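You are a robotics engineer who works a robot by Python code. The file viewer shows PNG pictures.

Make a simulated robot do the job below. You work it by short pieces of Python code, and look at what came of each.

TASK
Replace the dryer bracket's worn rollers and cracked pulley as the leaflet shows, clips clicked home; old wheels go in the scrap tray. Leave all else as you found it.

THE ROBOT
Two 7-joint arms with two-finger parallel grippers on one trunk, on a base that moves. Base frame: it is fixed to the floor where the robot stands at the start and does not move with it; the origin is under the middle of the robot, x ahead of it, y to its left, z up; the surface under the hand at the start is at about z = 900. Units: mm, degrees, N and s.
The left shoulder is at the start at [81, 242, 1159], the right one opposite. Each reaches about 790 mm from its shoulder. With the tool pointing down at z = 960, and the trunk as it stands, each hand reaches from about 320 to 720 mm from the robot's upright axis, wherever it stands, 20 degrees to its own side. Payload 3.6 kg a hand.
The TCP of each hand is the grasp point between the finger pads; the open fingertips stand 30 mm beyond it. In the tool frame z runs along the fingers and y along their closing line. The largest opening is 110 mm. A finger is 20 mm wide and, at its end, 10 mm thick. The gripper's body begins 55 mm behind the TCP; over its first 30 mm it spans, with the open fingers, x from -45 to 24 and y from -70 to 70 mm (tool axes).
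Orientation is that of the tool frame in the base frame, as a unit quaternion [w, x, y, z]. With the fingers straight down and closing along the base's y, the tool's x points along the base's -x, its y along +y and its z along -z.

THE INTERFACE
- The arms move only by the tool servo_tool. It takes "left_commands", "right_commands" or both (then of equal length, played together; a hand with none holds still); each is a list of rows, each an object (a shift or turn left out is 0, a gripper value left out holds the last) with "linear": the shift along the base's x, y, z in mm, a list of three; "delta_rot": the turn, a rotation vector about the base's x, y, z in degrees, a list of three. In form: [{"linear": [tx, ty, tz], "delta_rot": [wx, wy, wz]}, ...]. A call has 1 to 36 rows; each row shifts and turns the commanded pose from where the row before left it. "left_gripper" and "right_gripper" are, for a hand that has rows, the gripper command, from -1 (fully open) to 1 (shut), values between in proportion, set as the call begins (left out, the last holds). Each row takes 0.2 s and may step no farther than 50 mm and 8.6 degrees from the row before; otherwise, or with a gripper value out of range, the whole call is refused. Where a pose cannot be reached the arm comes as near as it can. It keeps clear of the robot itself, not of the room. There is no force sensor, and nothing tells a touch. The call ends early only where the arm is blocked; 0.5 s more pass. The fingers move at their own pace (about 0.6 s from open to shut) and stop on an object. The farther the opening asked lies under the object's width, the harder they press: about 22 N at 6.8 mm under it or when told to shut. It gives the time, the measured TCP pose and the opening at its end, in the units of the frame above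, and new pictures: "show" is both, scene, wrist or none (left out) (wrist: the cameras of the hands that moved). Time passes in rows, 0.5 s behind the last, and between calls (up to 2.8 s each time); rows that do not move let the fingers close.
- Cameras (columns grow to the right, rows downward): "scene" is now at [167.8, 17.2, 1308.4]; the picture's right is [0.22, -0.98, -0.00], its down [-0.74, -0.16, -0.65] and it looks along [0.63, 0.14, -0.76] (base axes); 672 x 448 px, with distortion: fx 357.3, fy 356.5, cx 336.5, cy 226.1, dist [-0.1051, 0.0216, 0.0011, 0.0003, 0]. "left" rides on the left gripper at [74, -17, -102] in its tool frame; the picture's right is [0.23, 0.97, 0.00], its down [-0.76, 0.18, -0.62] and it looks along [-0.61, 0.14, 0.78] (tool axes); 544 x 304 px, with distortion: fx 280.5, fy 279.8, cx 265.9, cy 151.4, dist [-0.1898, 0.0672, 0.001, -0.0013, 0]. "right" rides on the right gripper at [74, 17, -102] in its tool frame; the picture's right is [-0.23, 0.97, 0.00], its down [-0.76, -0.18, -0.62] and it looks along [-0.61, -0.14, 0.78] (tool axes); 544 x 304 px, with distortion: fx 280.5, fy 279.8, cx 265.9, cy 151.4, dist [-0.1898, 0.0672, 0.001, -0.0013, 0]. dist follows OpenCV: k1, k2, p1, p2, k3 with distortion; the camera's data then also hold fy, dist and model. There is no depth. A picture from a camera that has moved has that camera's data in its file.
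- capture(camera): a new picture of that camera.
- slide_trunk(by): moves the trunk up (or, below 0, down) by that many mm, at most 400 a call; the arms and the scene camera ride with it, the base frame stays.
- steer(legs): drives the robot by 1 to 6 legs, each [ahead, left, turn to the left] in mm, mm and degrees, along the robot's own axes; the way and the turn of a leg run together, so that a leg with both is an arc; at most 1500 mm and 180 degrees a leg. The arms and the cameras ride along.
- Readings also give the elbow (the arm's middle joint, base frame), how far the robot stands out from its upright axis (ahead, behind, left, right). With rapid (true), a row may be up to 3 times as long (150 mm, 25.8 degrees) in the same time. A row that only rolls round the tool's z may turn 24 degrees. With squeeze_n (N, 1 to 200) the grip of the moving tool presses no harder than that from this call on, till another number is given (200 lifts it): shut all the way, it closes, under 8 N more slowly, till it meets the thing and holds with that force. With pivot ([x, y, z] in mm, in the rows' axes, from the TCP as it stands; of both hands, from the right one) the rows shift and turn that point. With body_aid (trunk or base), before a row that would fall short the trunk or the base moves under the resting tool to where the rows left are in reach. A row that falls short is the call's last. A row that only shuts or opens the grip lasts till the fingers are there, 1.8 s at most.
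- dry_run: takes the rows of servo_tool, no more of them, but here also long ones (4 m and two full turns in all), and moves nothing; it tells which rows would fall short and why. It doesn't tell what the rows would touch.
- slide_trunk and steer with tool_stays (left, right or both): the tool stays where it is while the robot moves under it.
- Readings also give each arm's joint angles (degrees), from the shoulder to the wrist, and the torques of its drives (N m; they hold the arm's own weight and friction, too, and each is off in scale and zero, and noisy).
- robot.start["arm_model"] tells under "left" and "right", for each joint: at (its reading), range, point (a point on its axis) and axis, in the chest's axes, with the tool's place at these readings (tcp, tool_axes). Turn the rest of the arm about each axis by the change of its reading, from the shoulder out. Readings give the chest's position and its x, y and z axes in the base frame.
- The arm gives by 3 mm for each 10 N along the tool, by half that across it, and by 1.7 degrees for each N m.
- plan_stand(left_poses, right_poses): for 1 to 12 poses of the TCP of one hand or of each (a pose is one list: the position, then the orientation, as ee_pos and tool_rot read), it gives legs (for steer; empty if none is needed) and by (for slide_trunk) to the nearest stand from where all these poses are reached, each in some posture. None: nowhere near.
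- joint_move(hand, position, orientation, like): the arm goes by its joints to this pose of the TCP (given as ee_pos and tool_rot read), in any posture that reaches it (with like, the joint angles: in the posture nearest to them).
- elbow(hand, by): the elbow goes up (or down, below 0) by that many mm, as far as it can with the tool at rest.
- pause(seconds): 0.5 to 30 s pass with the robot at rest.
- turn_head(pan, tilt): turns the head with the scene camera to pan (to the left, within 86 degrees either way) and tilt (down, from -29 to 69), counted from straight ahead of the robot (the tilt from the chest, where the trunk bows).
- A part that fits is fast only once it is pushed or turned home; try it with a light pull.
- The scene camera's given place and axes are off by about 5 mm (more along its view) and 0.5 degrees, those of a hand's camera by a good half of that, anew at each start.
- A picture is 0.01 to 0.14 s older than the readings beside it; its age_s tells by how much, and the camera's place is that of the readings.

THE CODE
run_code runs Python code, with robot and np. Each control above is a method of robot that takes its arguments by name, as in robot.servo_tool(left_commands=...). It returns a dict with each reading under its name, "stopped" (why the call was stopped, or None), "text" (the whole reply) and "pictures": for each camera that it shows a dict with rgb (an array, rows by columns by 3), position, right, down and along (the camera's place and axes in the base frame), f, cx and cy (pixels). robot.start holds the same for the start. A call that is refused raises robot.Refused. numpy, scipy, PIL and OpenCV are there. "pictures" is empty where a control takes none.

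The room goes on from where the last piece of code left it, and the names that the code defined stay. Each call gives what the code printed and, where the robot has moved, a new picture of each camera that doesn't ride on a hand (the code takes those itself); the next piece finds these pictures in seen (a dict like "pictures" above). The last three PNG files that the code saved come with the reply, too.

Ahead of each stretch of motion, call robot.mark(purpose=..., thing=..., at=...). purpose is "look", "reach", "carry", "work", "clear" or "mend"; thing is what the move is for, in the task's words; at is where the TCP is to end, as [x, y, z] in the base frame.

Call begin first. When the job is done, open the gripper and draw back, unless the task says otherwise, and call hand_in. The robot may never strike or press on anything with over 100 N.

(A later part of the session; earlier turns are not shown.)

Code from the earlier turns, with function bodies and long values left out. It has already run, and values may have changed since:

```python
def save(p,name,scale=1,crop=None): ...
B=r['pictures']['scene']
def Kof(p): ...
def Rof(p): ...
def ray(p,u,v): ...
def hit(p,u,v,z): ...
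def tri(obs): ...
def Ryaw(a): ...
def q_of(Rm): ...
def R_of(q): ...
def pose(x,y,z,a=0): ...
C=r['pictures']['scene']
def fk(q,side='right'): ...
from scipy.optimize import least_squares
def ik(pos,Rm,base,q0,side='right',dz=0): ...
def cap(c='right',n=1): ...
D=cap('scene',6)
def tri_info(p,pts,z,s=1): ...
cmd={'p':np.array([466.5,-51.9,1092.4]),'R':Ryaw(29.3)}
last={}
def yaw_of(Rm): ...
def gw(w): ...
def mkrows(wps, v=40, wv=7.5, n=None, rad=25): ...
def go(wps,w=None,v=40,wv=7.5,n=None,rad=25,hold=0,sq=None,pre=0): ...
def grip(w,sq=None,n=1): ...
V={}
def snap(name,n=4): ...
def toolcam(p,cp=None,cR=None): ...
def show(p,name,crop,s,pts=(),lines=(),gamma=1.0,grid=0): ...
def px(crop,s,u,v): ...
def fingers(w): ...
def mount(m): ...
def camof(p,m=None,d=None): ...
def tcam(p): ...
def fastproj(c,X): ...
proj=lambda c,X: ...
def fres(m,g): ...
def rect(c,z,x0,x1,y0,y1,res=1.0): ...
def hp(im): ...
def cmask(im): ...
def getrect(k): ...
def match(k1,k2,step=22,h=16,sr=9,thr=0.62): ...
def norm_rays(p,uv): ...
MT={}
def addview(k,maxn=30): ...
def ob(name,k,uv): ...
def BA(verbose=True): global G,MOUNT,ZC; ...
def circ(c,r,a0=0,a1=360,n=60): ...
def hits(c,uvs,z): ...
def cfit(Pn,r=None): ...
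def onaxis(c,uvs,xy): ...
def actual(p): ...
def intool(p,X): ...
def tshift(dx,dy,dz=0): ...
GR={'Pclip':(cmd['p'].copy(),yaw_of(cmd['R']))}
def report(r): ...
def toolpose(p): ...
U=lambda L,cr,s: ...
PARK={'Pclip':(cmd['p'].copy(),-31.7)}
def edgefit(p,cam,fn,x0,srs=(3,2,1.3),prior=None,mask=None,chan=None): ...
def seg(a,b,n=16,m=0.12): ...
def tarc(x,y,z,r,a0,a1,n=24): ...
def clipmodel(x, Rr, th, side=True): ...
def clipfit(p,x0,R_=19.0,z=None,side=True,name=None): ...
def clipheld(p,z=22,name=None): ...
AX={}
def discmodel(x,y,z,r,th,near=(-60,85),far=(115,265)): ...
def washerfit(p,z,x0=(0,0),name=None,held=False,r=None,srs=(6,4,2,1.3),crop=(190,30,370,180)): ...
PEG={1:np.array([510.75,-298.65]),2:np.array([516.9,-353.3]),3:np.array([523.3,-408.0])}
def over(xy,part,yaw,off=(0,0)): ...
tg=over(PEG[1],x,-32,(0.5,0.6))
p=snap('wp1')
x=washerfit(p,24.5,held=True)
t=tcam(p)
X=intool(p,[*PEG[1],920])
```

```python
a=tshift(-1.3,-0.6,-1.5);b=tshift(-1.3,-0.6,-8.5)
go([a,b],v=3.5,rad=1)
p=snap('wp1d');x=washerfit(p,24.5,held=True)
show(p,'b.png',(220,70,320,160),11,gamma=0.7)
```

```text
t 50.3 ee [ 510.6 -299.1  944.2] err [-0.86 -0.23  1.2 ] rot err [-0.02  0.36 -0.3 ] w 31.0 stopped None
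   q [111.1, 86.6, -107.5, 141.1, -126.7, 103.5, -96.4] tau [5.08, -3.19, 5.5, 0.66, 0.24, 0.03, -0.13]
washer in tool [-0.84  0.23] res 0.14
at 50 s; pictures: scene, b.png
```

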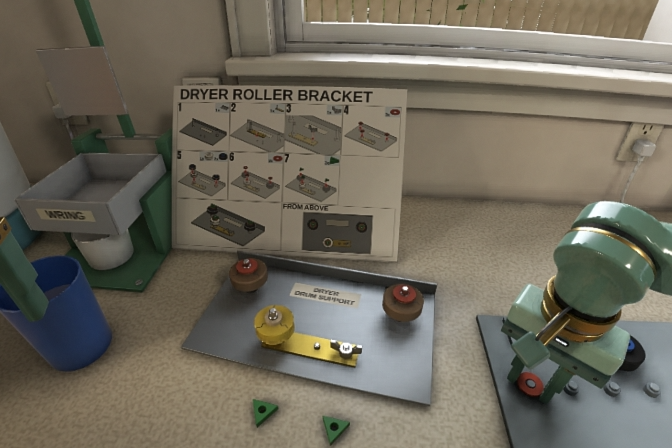

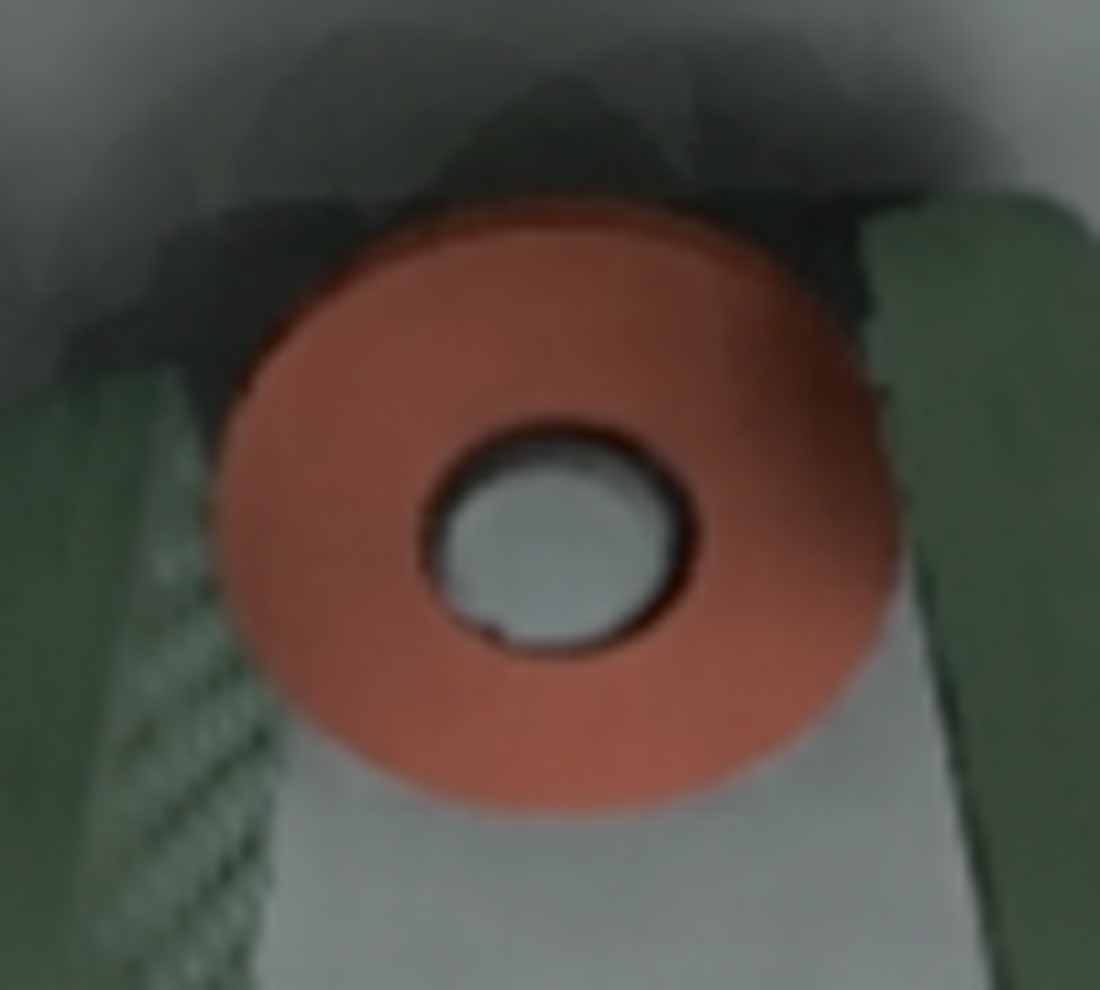

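```python
PARK['Pw']=(cmd['p'].copy(),-32)
robot.mark(purpose="clear",thing="pulley's upper washer",at=[511,-299,1000])
grip(43)
p=snap('wp1o');washerfit(p,24.5)
robot.mark(purpose="reach",thing="right roller's upper washer",at=[*AX['R'],981.5])
go([(*cmd['p'][:2],1005,-32),(*AX['R'],1022,-32),(*AX['R'],981.5,-32)],v=35,rad=30,n=12)
p=snap('w2');x=washerfit(p,24.5,name='a.png')
```

```text
t 50.9 ee [ 511.3 -298.6  944.8] err [-0.16  0.27  1.8 ] rot err [-0.02  0.36 -0.3 ] w 42.9 stopped None
   q [111.2, 86.5, -107.4, 141.0, -126.6, 103.6, -96.5] tau [5.61, -3.08, 5.51, 0.63, 0.26, 0.07, -0.12]
washer in tool [-0.53 -0.4  15.14] res 0.25
t 53.8 ee [ 598.1 -132.7  981.2] err [-2.36 -2.38 -0.3 ] rot err [-0.13  0.39 -0.3 ] w 42.9 stopped None
   q [109.7, 49.7, -100.2, 109.0, -117.0, 103.4, -92.5] tau [12.94, -1.72, 7.12, -0.05, 0.27, 0.04, -0.12]
washer in tool [-3.33  0.77 15.34] res 0.27
at 54 s; pictures: scene, a.png
```

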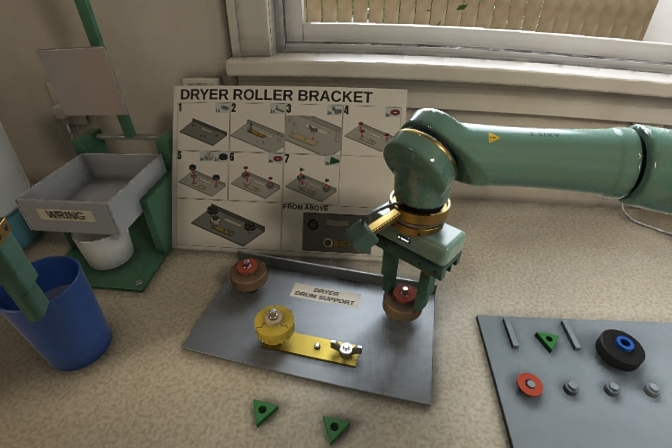

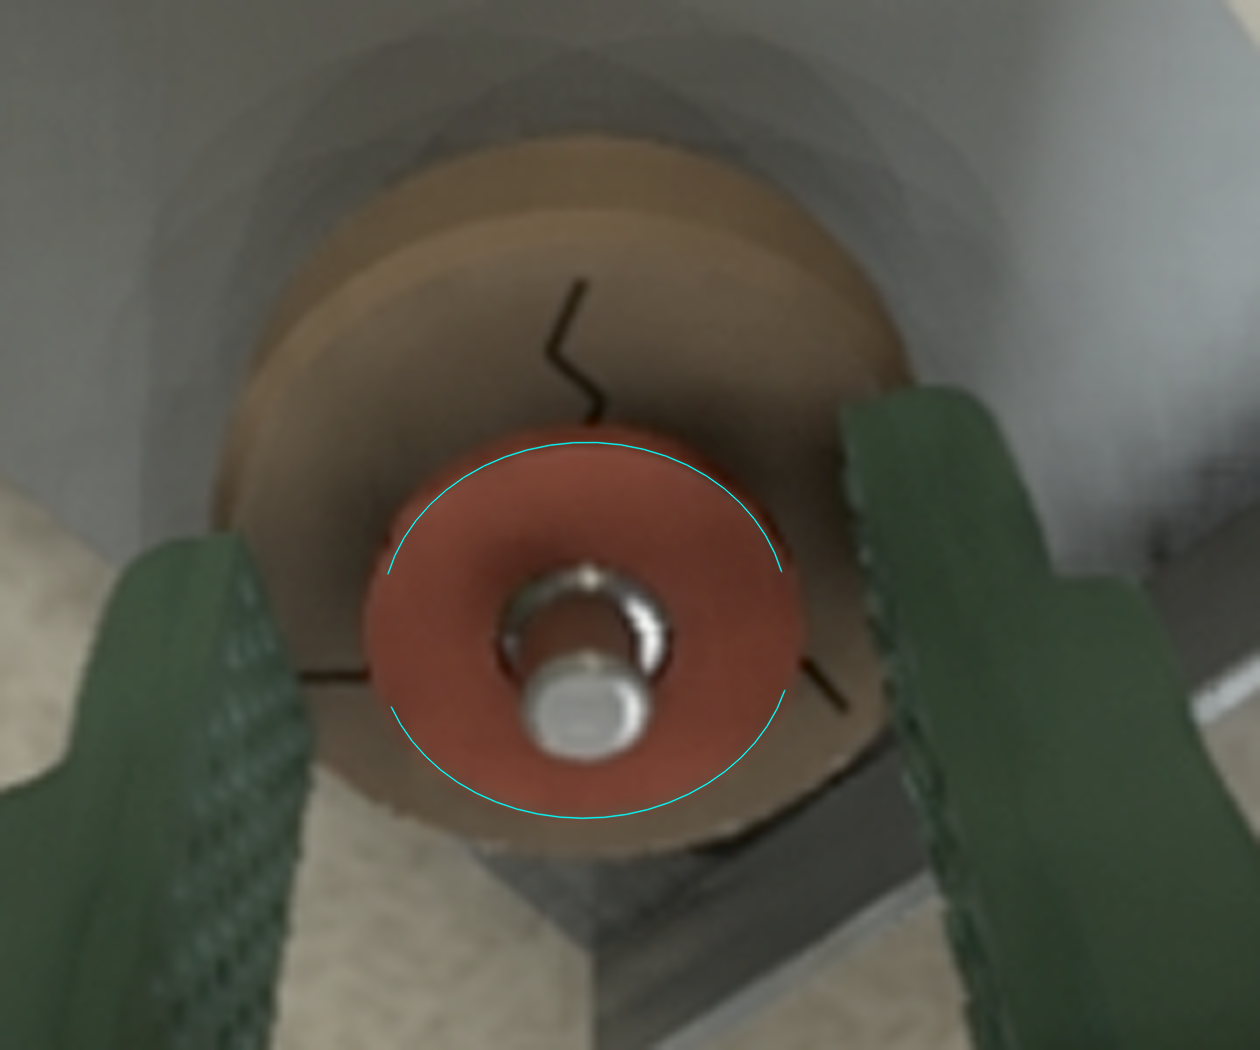

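```python
red=lambda im:((im[...,0]-im[...,1])/(im.sum(2)+30)*400)[...,None]
def washerfit(p,z,x0=(0,0),name=None,held=False,r=None,srs=(7,4,2,1.3),crop=(190,30,370,180)):
    t=tcam(p);kw=dict(near=(-45,60),far=(135,230)) if held else {}
    if r is None and held: r=RW
    if r is None: x,e,ls,E=edgefit(p,t,lambda x:discmodel(x[0],x[1],z,x[2],3.0,**kw),[*x0,15.7],srs=srs,chan=red)
    else: x,e,ls,E=edgefit(p,t,lambda x:discmodel(x[0],x[1],z,r,3.0,**kw),[*x0],srs=srs,chan=red)
    print('washer in tool',x,'res',round(e,2))
    if name: show(p,name,crop,7,lines=ls,gamma=0.7)
    return x
RW=15.9
washerfit(V['w1'],24.5);washerfit(V['wp1o'],24.5);washerfit(V['wp1d'],24.5,held=True)
x=washerfit(V['w2'],24.5,x0=(-2,0),name='b.png')
go([tshift(x[0],x[1],0)],w=0,n=1,hold=3)
p=snap('w2c');x=washerfit(p,24.5,held=True);GR['Rw']=(cmd['p'].copy(),x)
assert 27<last['right_gripper_width']<34
robot.mark(purpose="carry",thing="right roller's upper washer",at=[517,-353,943])
go([tshift(0,0,24)],v=7)
p=snap('w2u');x=washerfit(p,24.5,held=True,name='a.png')
```

```text
washer in tool [ 1.03 -0.26 15.71] res 0.11
washer in tool [ 0.54 -0.25 15.9 ] res 0.18
washer in tool [-0.41  0.16] res 0.27
washer in tool [-2.23  0.87 16.16] res 0.2
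t 54.6 ee [ 600.1 -131.8  981.6] err [-2.72 -1.04  0.1 ] rot err [-0.03 -0.11 -0.16] w 31.0 stopped None
   q [109.7, 49.9, -100.2, 108.9, -117.2, 103.2, -92.6] tau [12.7, -0.59, 6.65, -0.97, -0.04, 0.22, -0.17]
washer in tool [-1.29  0.03] res 0.3
t 56.1 ee [ 604.1 -128.7 1005.7] err [1.28 2.06 0.2 ] rot err [-0.17 -0.19 -0.27] w 31.0 stopped None
   q [112.6, 49.3, -99.6, 107.9, -115.9, 106.2, -94.6] tau [13.42, -2.62, 6.94, -0.63, 0.31, 0.15, -0.16]
washer in tool [-1.32  0.12] res 0.3
at 56 s; pictures: scene, b.png, a.png
```

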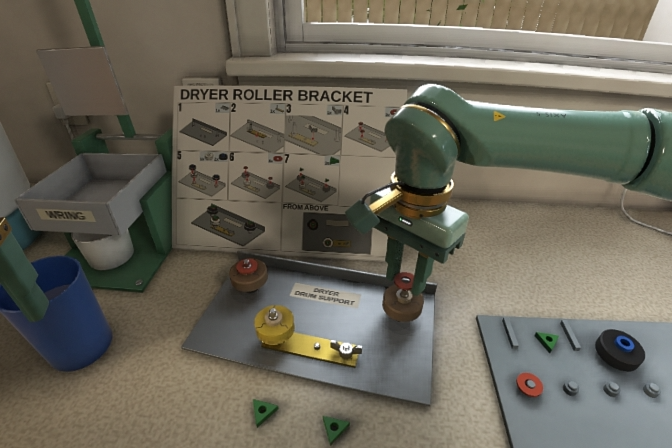

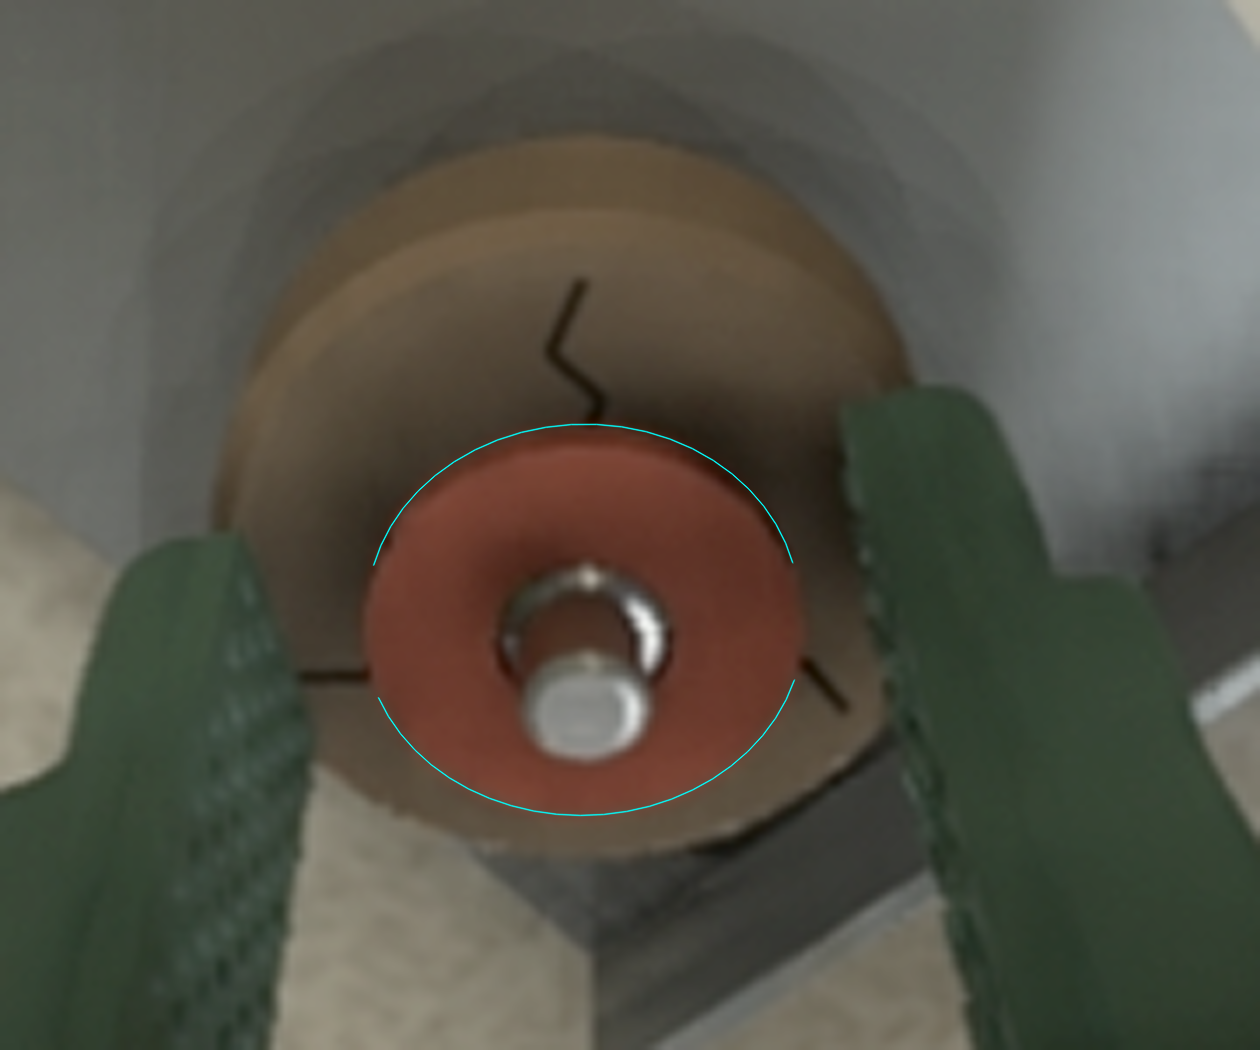

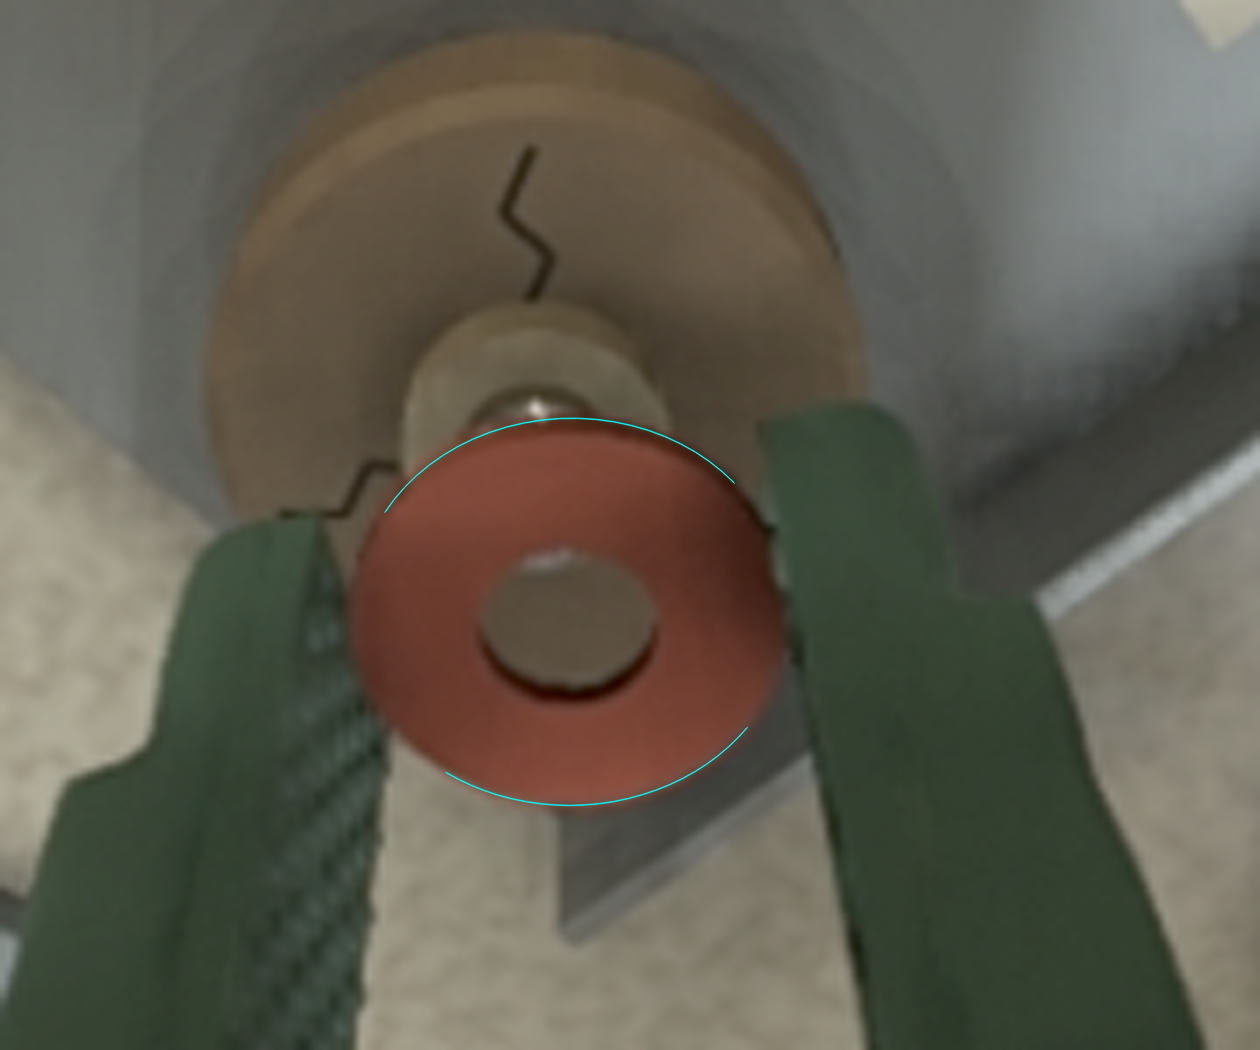

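```python
tg=over(PEG[2],x,-32,(0.8,-0.6))
go([(575,-200,1008,-32),(*tg,980,-32),(*tg,950.5,-32)],rad=25,n=11)
p=snap('wp2');x=washerfit(p,24.5,held=True);t=tcam(p)
X=intool(p,[*PEG[2],920]);print(X)
show(p,'a.png',(220,70,320,160),11,lines=[proj(t,circ((x[0],x[1],X[2]),5.5))],gamma=0.6)
```

```text
t 58.8 ee [ 516.7 -354.4  952.1] err [ 0.18 -1.09  1.6 ] rot err [-0.08  0.14 -0.27] w 31.0 stopped None
   q [114.3, 99.5, -106.1, 140.5, -128.6, 110.4, -113.0] tau [2.49, -4.02, 5.35, 0.33, 0.29, 0.0, -0.08]
washer in tool [-1.16 -0.15] res 0.09
[-0.68  0.79 31.28]
at 59 s; pictures: scene, a.png
```

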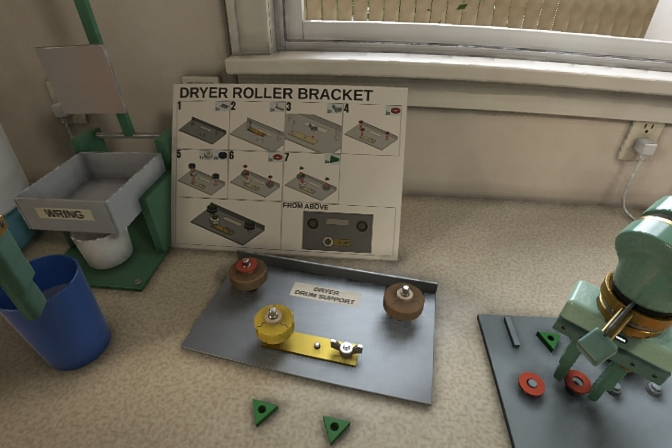

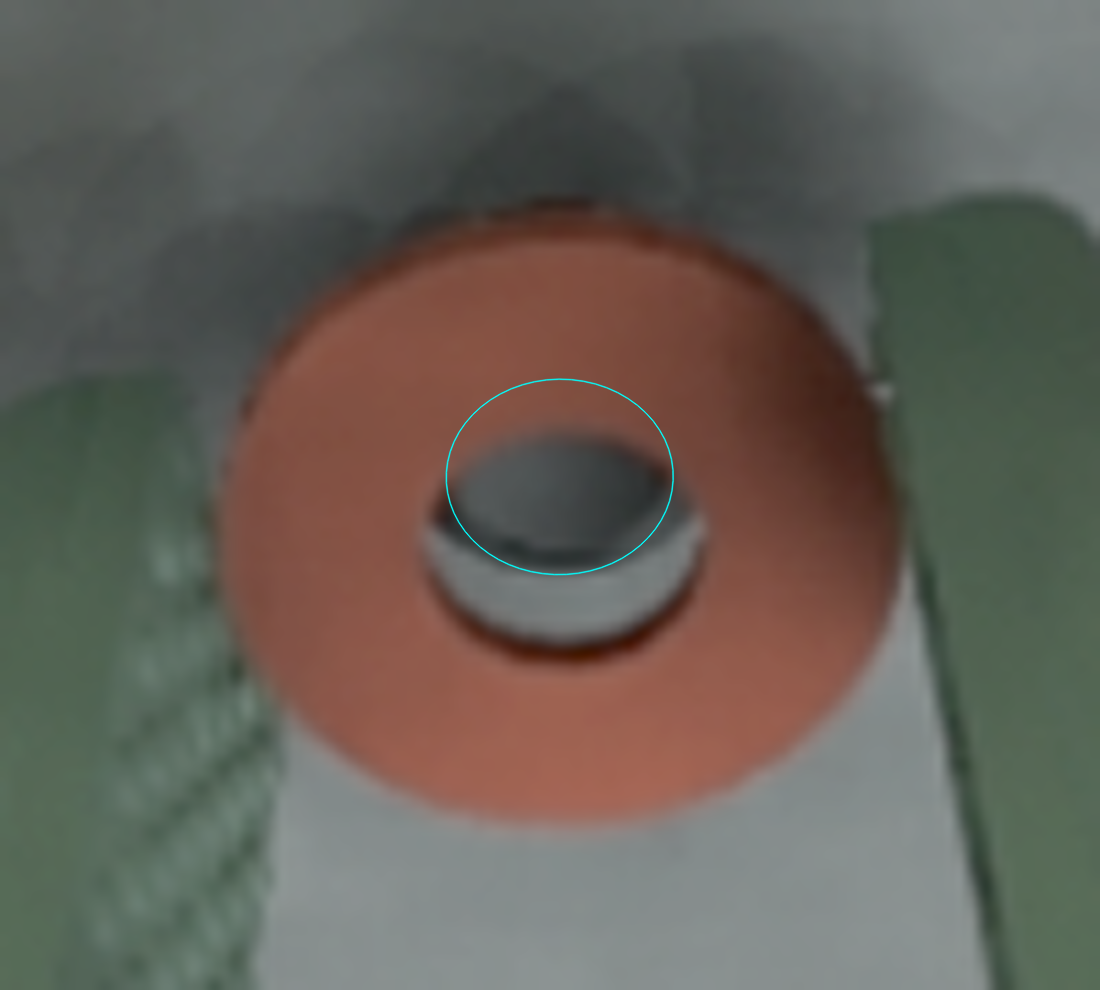

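```python
go([tshift(0,0.2,-8)],v=4)
p=snap('wp2d');x=washerfit(p,24.5,held=True)
show(p,'b.png',(220,70,320,160),8,gamma=0.7)
```

```text
t 59.7 ee [ 515.8 -352.1  944.1] err [-0.83  1.04  1.6 ] rot err [-0.05  0.25 -0.27] w 31.0 stopped None
   q [113.3, 99.3, -107.3, 140.4, -129.1, 108.3, -111.9] tau [2.88, -3.61, 5.69, 0.67, 0.28, 0.04, -0.09]
washer in tool [-1.13 -0.07] res 0.19
at 60 s; pictures: scene, b.png
```

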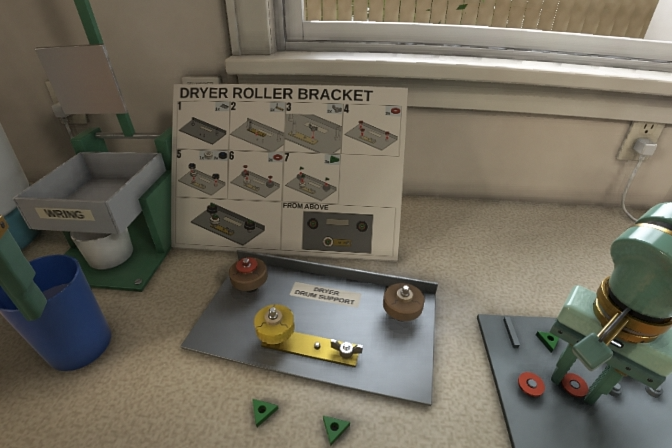

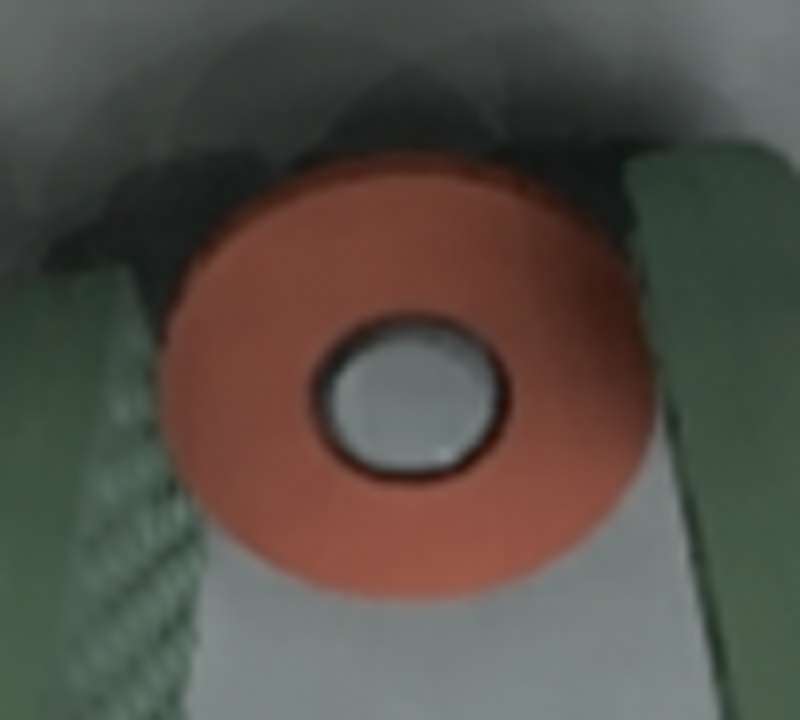

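```python
PARK['Rw']=(cmd['p'].copy(),-32)
robot.mark(purpose="clear",thing="right roller's upper washer",at=[517,-353,1000])
grip(43)
p=snap('wp2o');washerfit(p,24.5)
robot.mark(purpose="reach",thing="left roller's upper washer",at=[*AX['L'],981.5])
go([(*cmd['p'][:2],1000,-32),(545,-200,1022,-32),(*AX['L'],1025,-32),(*AX['L'],981.5,-32)],v=42,rad=30,hold=1)
p=snap('w3');x=washerfit(p,24.5,name='a.png')
```

```text
t 60.4 ee [ 517.2 -352.5  944.2] err [0.57 0.64 1.7 ] rot err [-0.16  0.28 -0.27] w 42.9 stopped None
   q [113.3, 99.1, -107.2, 140.2, -129.0, 108.3, -111.9] tau [3.66, -3.92, 5.87, 0.71, 0.32, 0.12, -0.14]
washer in tool [-0.56 -0.22 15.88] res 0.13
t 64.0 ee [613.2 110.2 982.5] err [2.58 0.79 1.  ] rot err [ 0.03  0.11 -0.16] w 42.9 stopped None
   q [106.0, 1.8, -100.7, 51.1, -110.9, 103.7, -102.9] tau [17.56, 0.11, 5.57, -0.64, 0.21, 0.01, -0.11]
washer in tool [ 0.46 -2.02 16.47] res 0.38
at 64 s; pictures: scene, a.png
```

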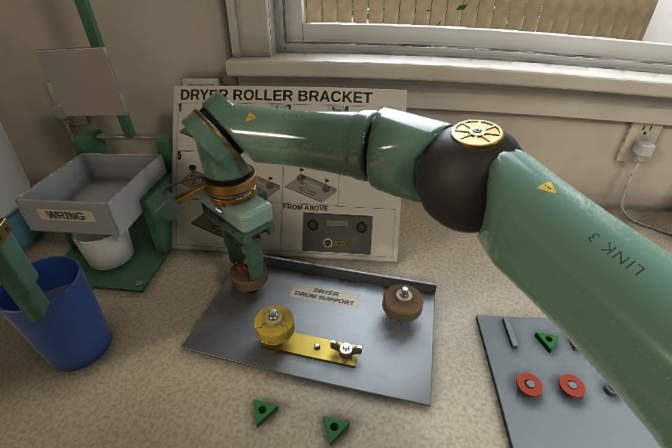

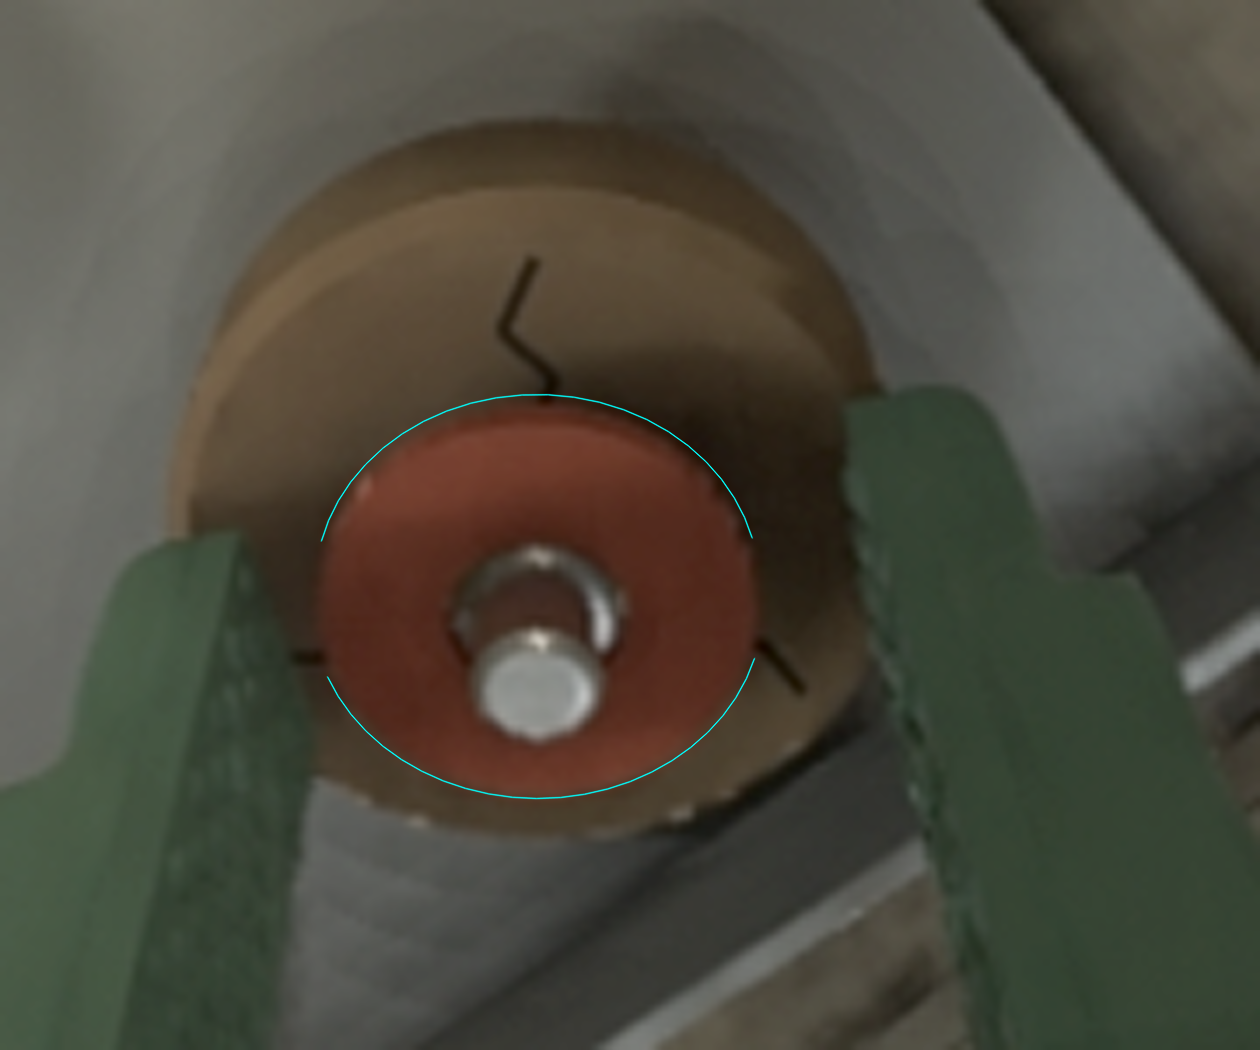

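```python
go([tshift(0.1,-1.5,0)],w=0,n=1,hold=3)
p=snap('w3c');x=washerfit(p,24.5,held=True);GR['Lw']=(cmd['p'].copy(),x)
assert 27<last['right_gripper_width']<34
robot.mark(purpose="carry",thing="left roller's upper washer",at=[523,-408,943])
go([tshift(0,0,25)],v=7)
p=snap('w3u');x=washerfit(p,24.5,held=True,name='b.png')
assert 27<last['right_gripper_width']<34 and abs(x[0])<3
tg=over(PEG[3],x,-40,(0.8,-0.5))
go([(590,50,1022,-32),(545,-200,1018,-35),(*tg,982,-40),(*tg,950.5,-40)],v=42,rad=28,hold=1)
p=snap('wp3');x=washerfit(p,24.5,held=True);t=tcam(p)
X=intool(p,[*PEG[3],920]);print(X)
show(p,'a.png',(220,70,320,160),11,lines=[proj(t,circ((x[0],x[1],X[2]),5.5))],gamma=0.6)
```

```text
t 64.9 ee [610.5 106.5 983.2] err [ 0.76 -1.69  1.7 ] rot err [-0.08  0.14 -0.16] w 30.9 stopped None
   q [106.1, 2.2, -100.7, 51.9, -110.9, 103.8, -102.6] tau [17.99, -1.04, 5.27, -1.09, 0.27, 0.09, -0.16]
washer in tool [0.88 0.76] res 0.31
t 66.4 ee [ 609.9  108.4 1006.3] err [ 0.16  0.21 -0.2 ] rot err [-0.08  0.14 -0.16] w 30.9 stopped None
   q [108.9, 2.0, -100.7, 51.6, -110.0, 106.3, -103.9] tau [18.04, 0.03, 5.33, -1.1, 0.3, 0.17, -0.16]
washer in tool [0.27 0.2 ] res 0.41
t 70.2 ee [ 524.9 -408.8  950.5] err [0.72 0.03 0.  ] rot err [-0.14  0.29 -0.13] w 30.9 stopped None
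   q [118.1, 109.6, -108.5, 136.3, -133.1, 115.1, -121.5] tau [1.11, -4.35, 6.1, 0.88, 0.36, 0.18, -0.13]
washer in tool [-0.81  0.81] res 0.2
[ 1.11  0.36 30.75]
at 70 s; pictures: scene, b.png, a.png
```

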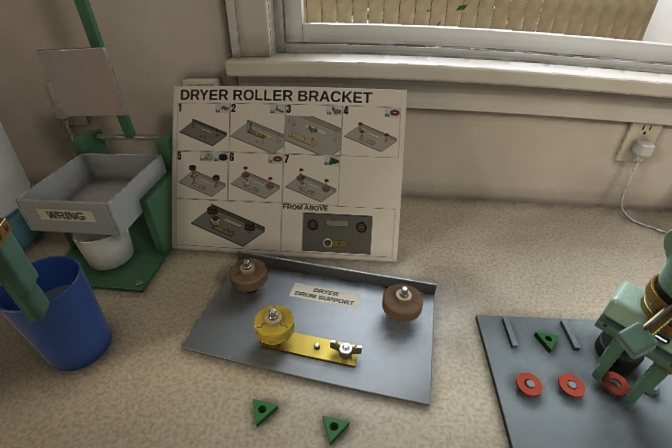

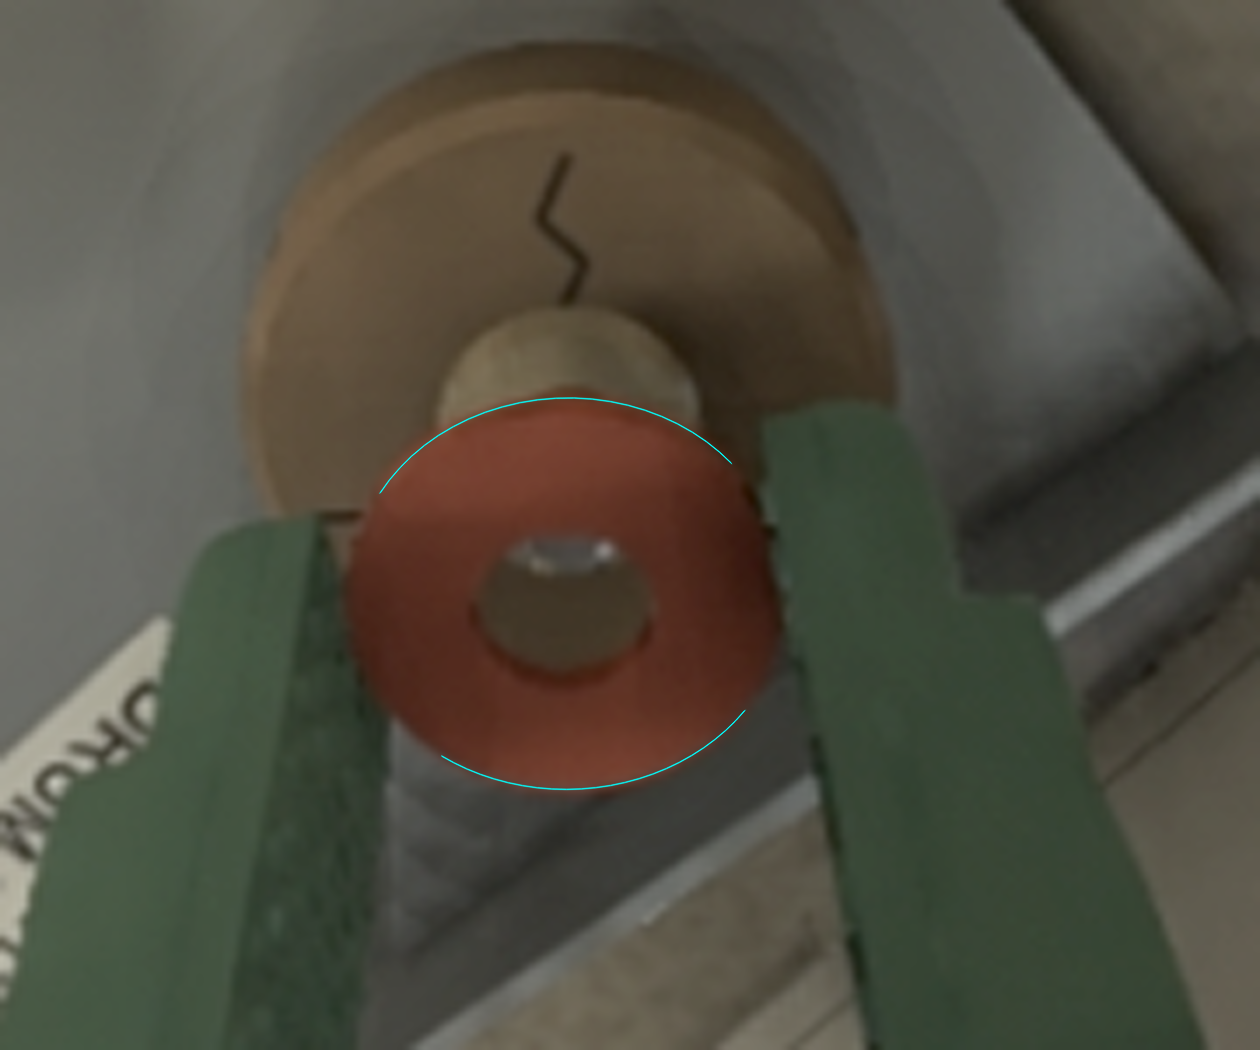

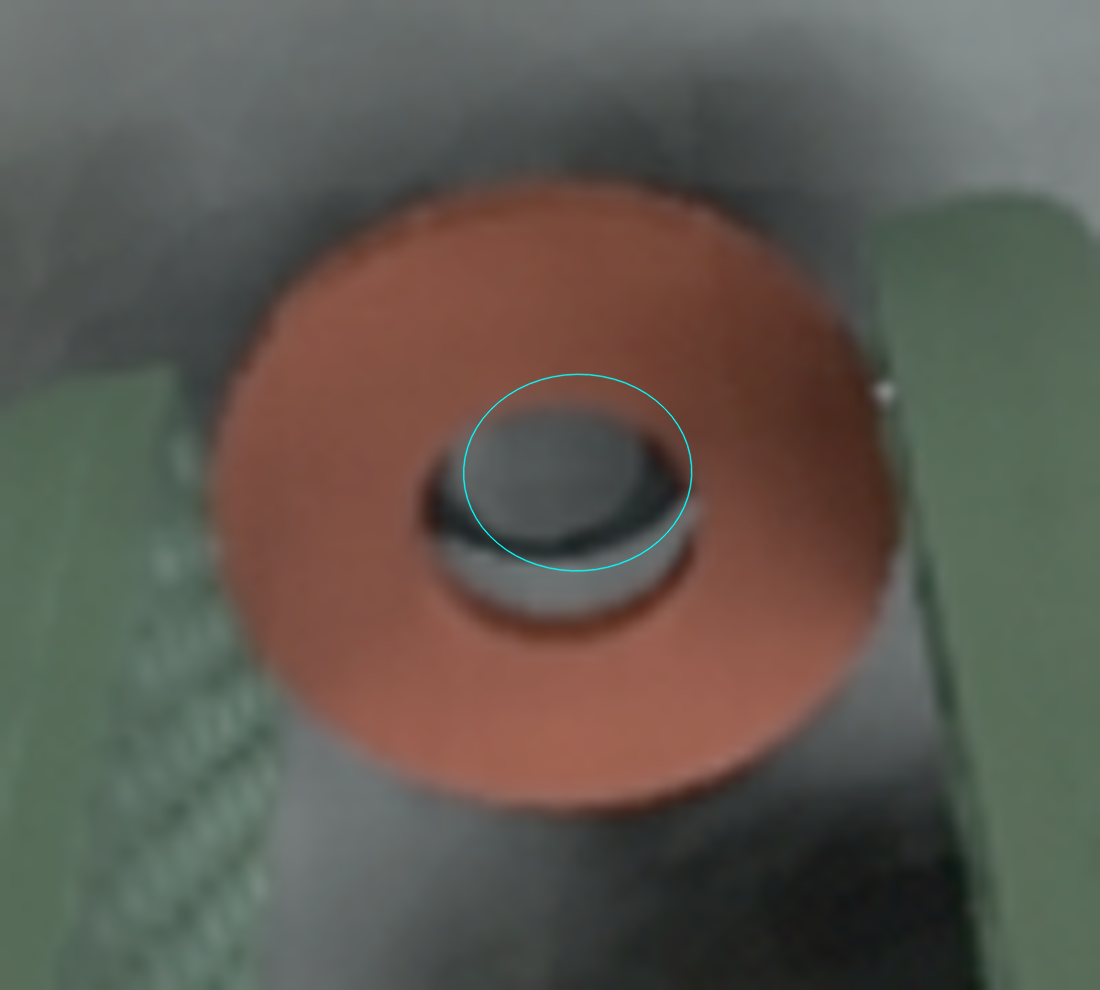

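```python
go([tshift(0.1,-0.5,-1.5),tshift(0.1,-0.5,-7.5)],v=3.5,rad=1)
p=snap('wp3d')
show(p,'b.png',(220,70,320,160),8,gamma=0.7);save(p,'a.png',2.5)
```

```text
t 71.1 ee [ 523.9 -408.8  944.1] err [0.12 0.35 1.1 ] rot err [-0.24  0.33 -0.24] w 30.9 stopped None
   q [117.7, 109.8, -109.6, 136.4, -133.2, 113.5, -120.7] tau [1.24, -4.05, 5.82, 1.06, 0.26, 0.04, -0.11]
at 71 s; pictures: scene, b.png, a.png
```

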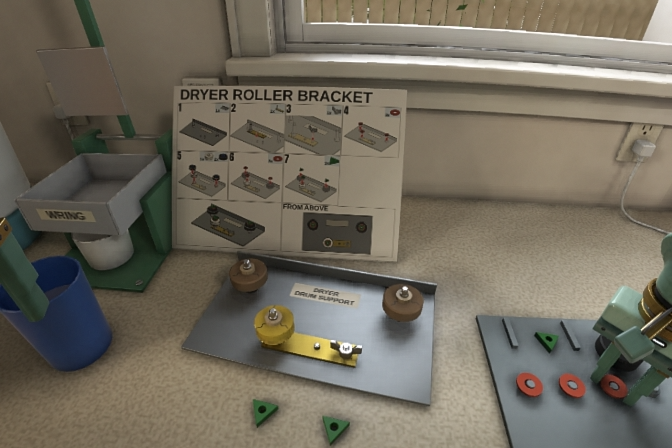

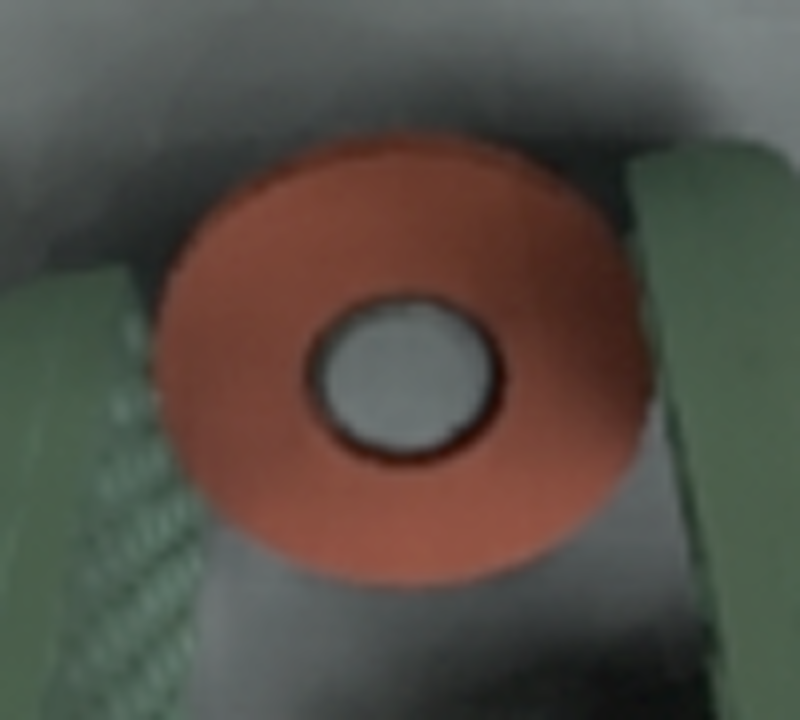

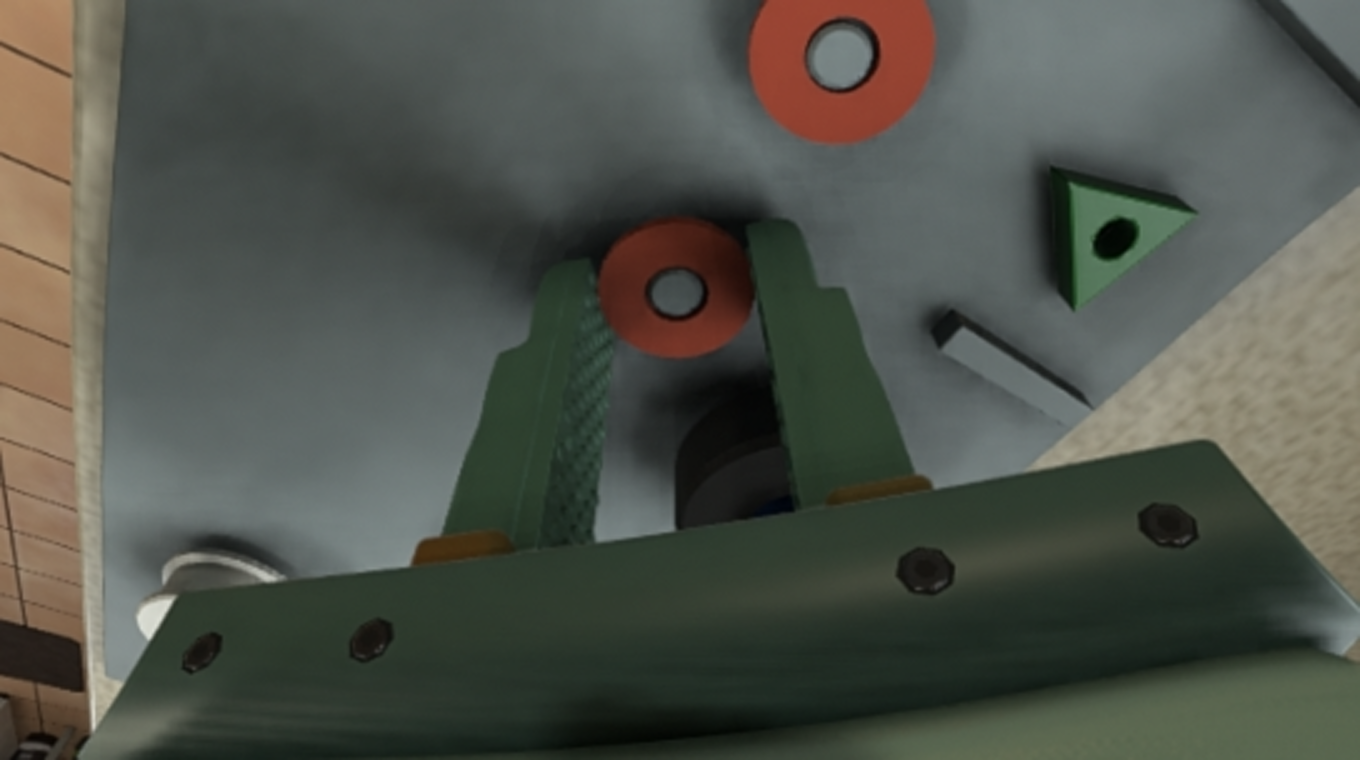

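```python
p=V['w3'];t=tcam(p);cr=(190,30)
top=hit(t,*px(cr,7,540,690),14.5);print('shaft top in tool',top)
print('washer top far',onaxis(t,U([(325,620),(360,730),(440,785),(540,798),(640,775),(735,700),(757,610)],cr,7),top[:2]) )
def onax(t,uvs,xy,z0=30):
    s=least_squares(lambda x:np.linalg.norm(hits(t,uvs,x[0])[:,:2]-xy,axis=1)-x[1],[z0,20]);return s.x,float(np.std(s.fun))
print('tire top far',onax(t,U([(320,780),(420,826),(540,840),(680,820),(790,755),(865,670),(168,500)],cr,7),top[:2]))
print('tire top near',onax(t,U([(172,470),(215,350),(330,238),(430,198),(540,186),(650,200),(780,265),(860,370)],cr,7),top[:2]))
print('tire bottom near',onax(t,U([(195,380),(250,260),(350,170),(450,127),(540,118),(650,135),(760,200),(850,310)],cr,7),top[:2]))
p=V['w3u'];t=tcam(p)
# new roller 1 and pulley
Dn=cap('scene',4)
for z in (936,940,944): print(z,'roller1',hit(camof(V['pl1o']),364/2.5,560/2.5,z),hit(D,1250/2,686/2,z),hit(B,593/2,379/2,z),'pulley',hit(camof(V['k1']),148/2.5,625/2.5,z),hit(B,779/2,352/2,z),hit(C,1215/2,10/2,z),'r2',hit(B,726/2,308/2,z))
print('peg B offset',hit(B,615/2,436/2,920),PEG[3],hit(B,714/2,357/2,920),PEG[1]+5/2*(PEG[3]-PEG[1]))
print('roller1',tri([(camof(V['pl1o']),364/2.5,560/2.5),(D,1250/2,686/2),(B,593/2,379/2)]))
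```

```text
shaft top in tool [ 0.69 -1.72 14.5 ]
washer top far (array([-98.21,  74.89]), 1.2751779831163942e-11)
tire top far (array([33.96, 28.53]), 0.1707145194211919)
tire top near (array([35.68, 28.49]), 0.3194235916667153)
tire bottom near (array([49.87, 28.76]), 0.32207482925695313)
936 roller1 [ 580.08 -436.99  936.  ] [ 576.23 -432.9   936.  ] [ 586.97 -437.67  936.  ] pulley [ 478.46 -599.13  936.  ] [ 482.59 -597.67  936.  ] [ 478.42 -599.1   936.  ] r2 [ 580.31 -633.68  936.  ]
940 roller1 [ 578.31 -431.01  940.  ] [ 572.78 -429.5   940.  ] [ 582.44 -433.81  940.  ] pulley [ 477.93 -589.84  940.  ] [ 479.14 -592.16  940.  ] [ 474.59 -592.47  940.  ] r2 [ 575.84 -627.8   940.  ]
944 roller1 [ 576.54 -425.04  944.  ] [ 569.32 -426.11  944.  ] [ 577.9  -429.96  944.  ] pulley [ 477.4  -580.55  944.  ] [ 475.68 -586.65  944.  ] [ 470.76 -585.84  944.  ] r2 [ 571.37 -621.92  944.  ]
peg B offset [ 523.26 -403.7   920.  ] [ 523.3 -408. ] [ 541.07 -565.69  920.  ] [ 542.12 -572.03]
roller1 (array([ 577.39, -431.07,  940.27]), [0.9, 3.7, 3.1])
at 71 s; pictures: none, as the robot has not moved
```

```python
PARK['Lw']=(cmd['p'].copy(),-40)
robot.mark(purpose="clear",thing="left roller's upper washer",at=[524,-409,990])
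grip(43)
p=snap('wp3o');washerfit(p,24.5)
go([tshift(0,0,28)],v=20,n=2)
robot.mark(purpose="reach",thing="worn right roller",at=[*AX['R'],965])
go([(535,-370,1005,-40),(*AX['R'],1022,-40),(*AX['R'],965,-40)],w=72,v=35,rad=28,hold=1)
p=snap('o1');show(p,'a.png',(150,30,410,200),5,gamma=0.7)
```

```text
t 71.7 ee [ 523.9 -408.7  943.8] err [0.12 0.45 0.8 ] rot err [-0.04 -0.11 -0.09] w 43.0 stopped None
   q [117.8, 110.1, -109.7, 136.7, -133.5, 113.1, -120.5] tau [1.56, -4.09, 5.7, 1.1, 0.3, 0.09, -0.15]
washer in tool [ 0.41  0.04 16.04] res 0.39
t 73.2 ee [ 523.7 -409.1  973.5] err [-0.08  0.05  2.5 ] rot err [-0.04 -0.11 -0.09] w 43.0 stopped None
   q [117.0, 109.5, -102.6, 137.0, -131.8, 119.1, -123.2] tau [1.18, -4.98, 5.65, 0.37, 0.3, 0.01, -0.12]
t 76.2 ee [ 600.8 -130.4  964.3] err [ 0.34 -0.08 -0.7 ] rot err [-0.07  0.15 -0.13] w 72.0 stopped None
   q [106.9, 49.7, -99.8, 108.8, -118.6, 101.7, -83.8] tau [13.23, -1.23, 7.41, -0.14, 0.29, 0.01, -0.15]
at 76 s; pictures: scene, a.png
```

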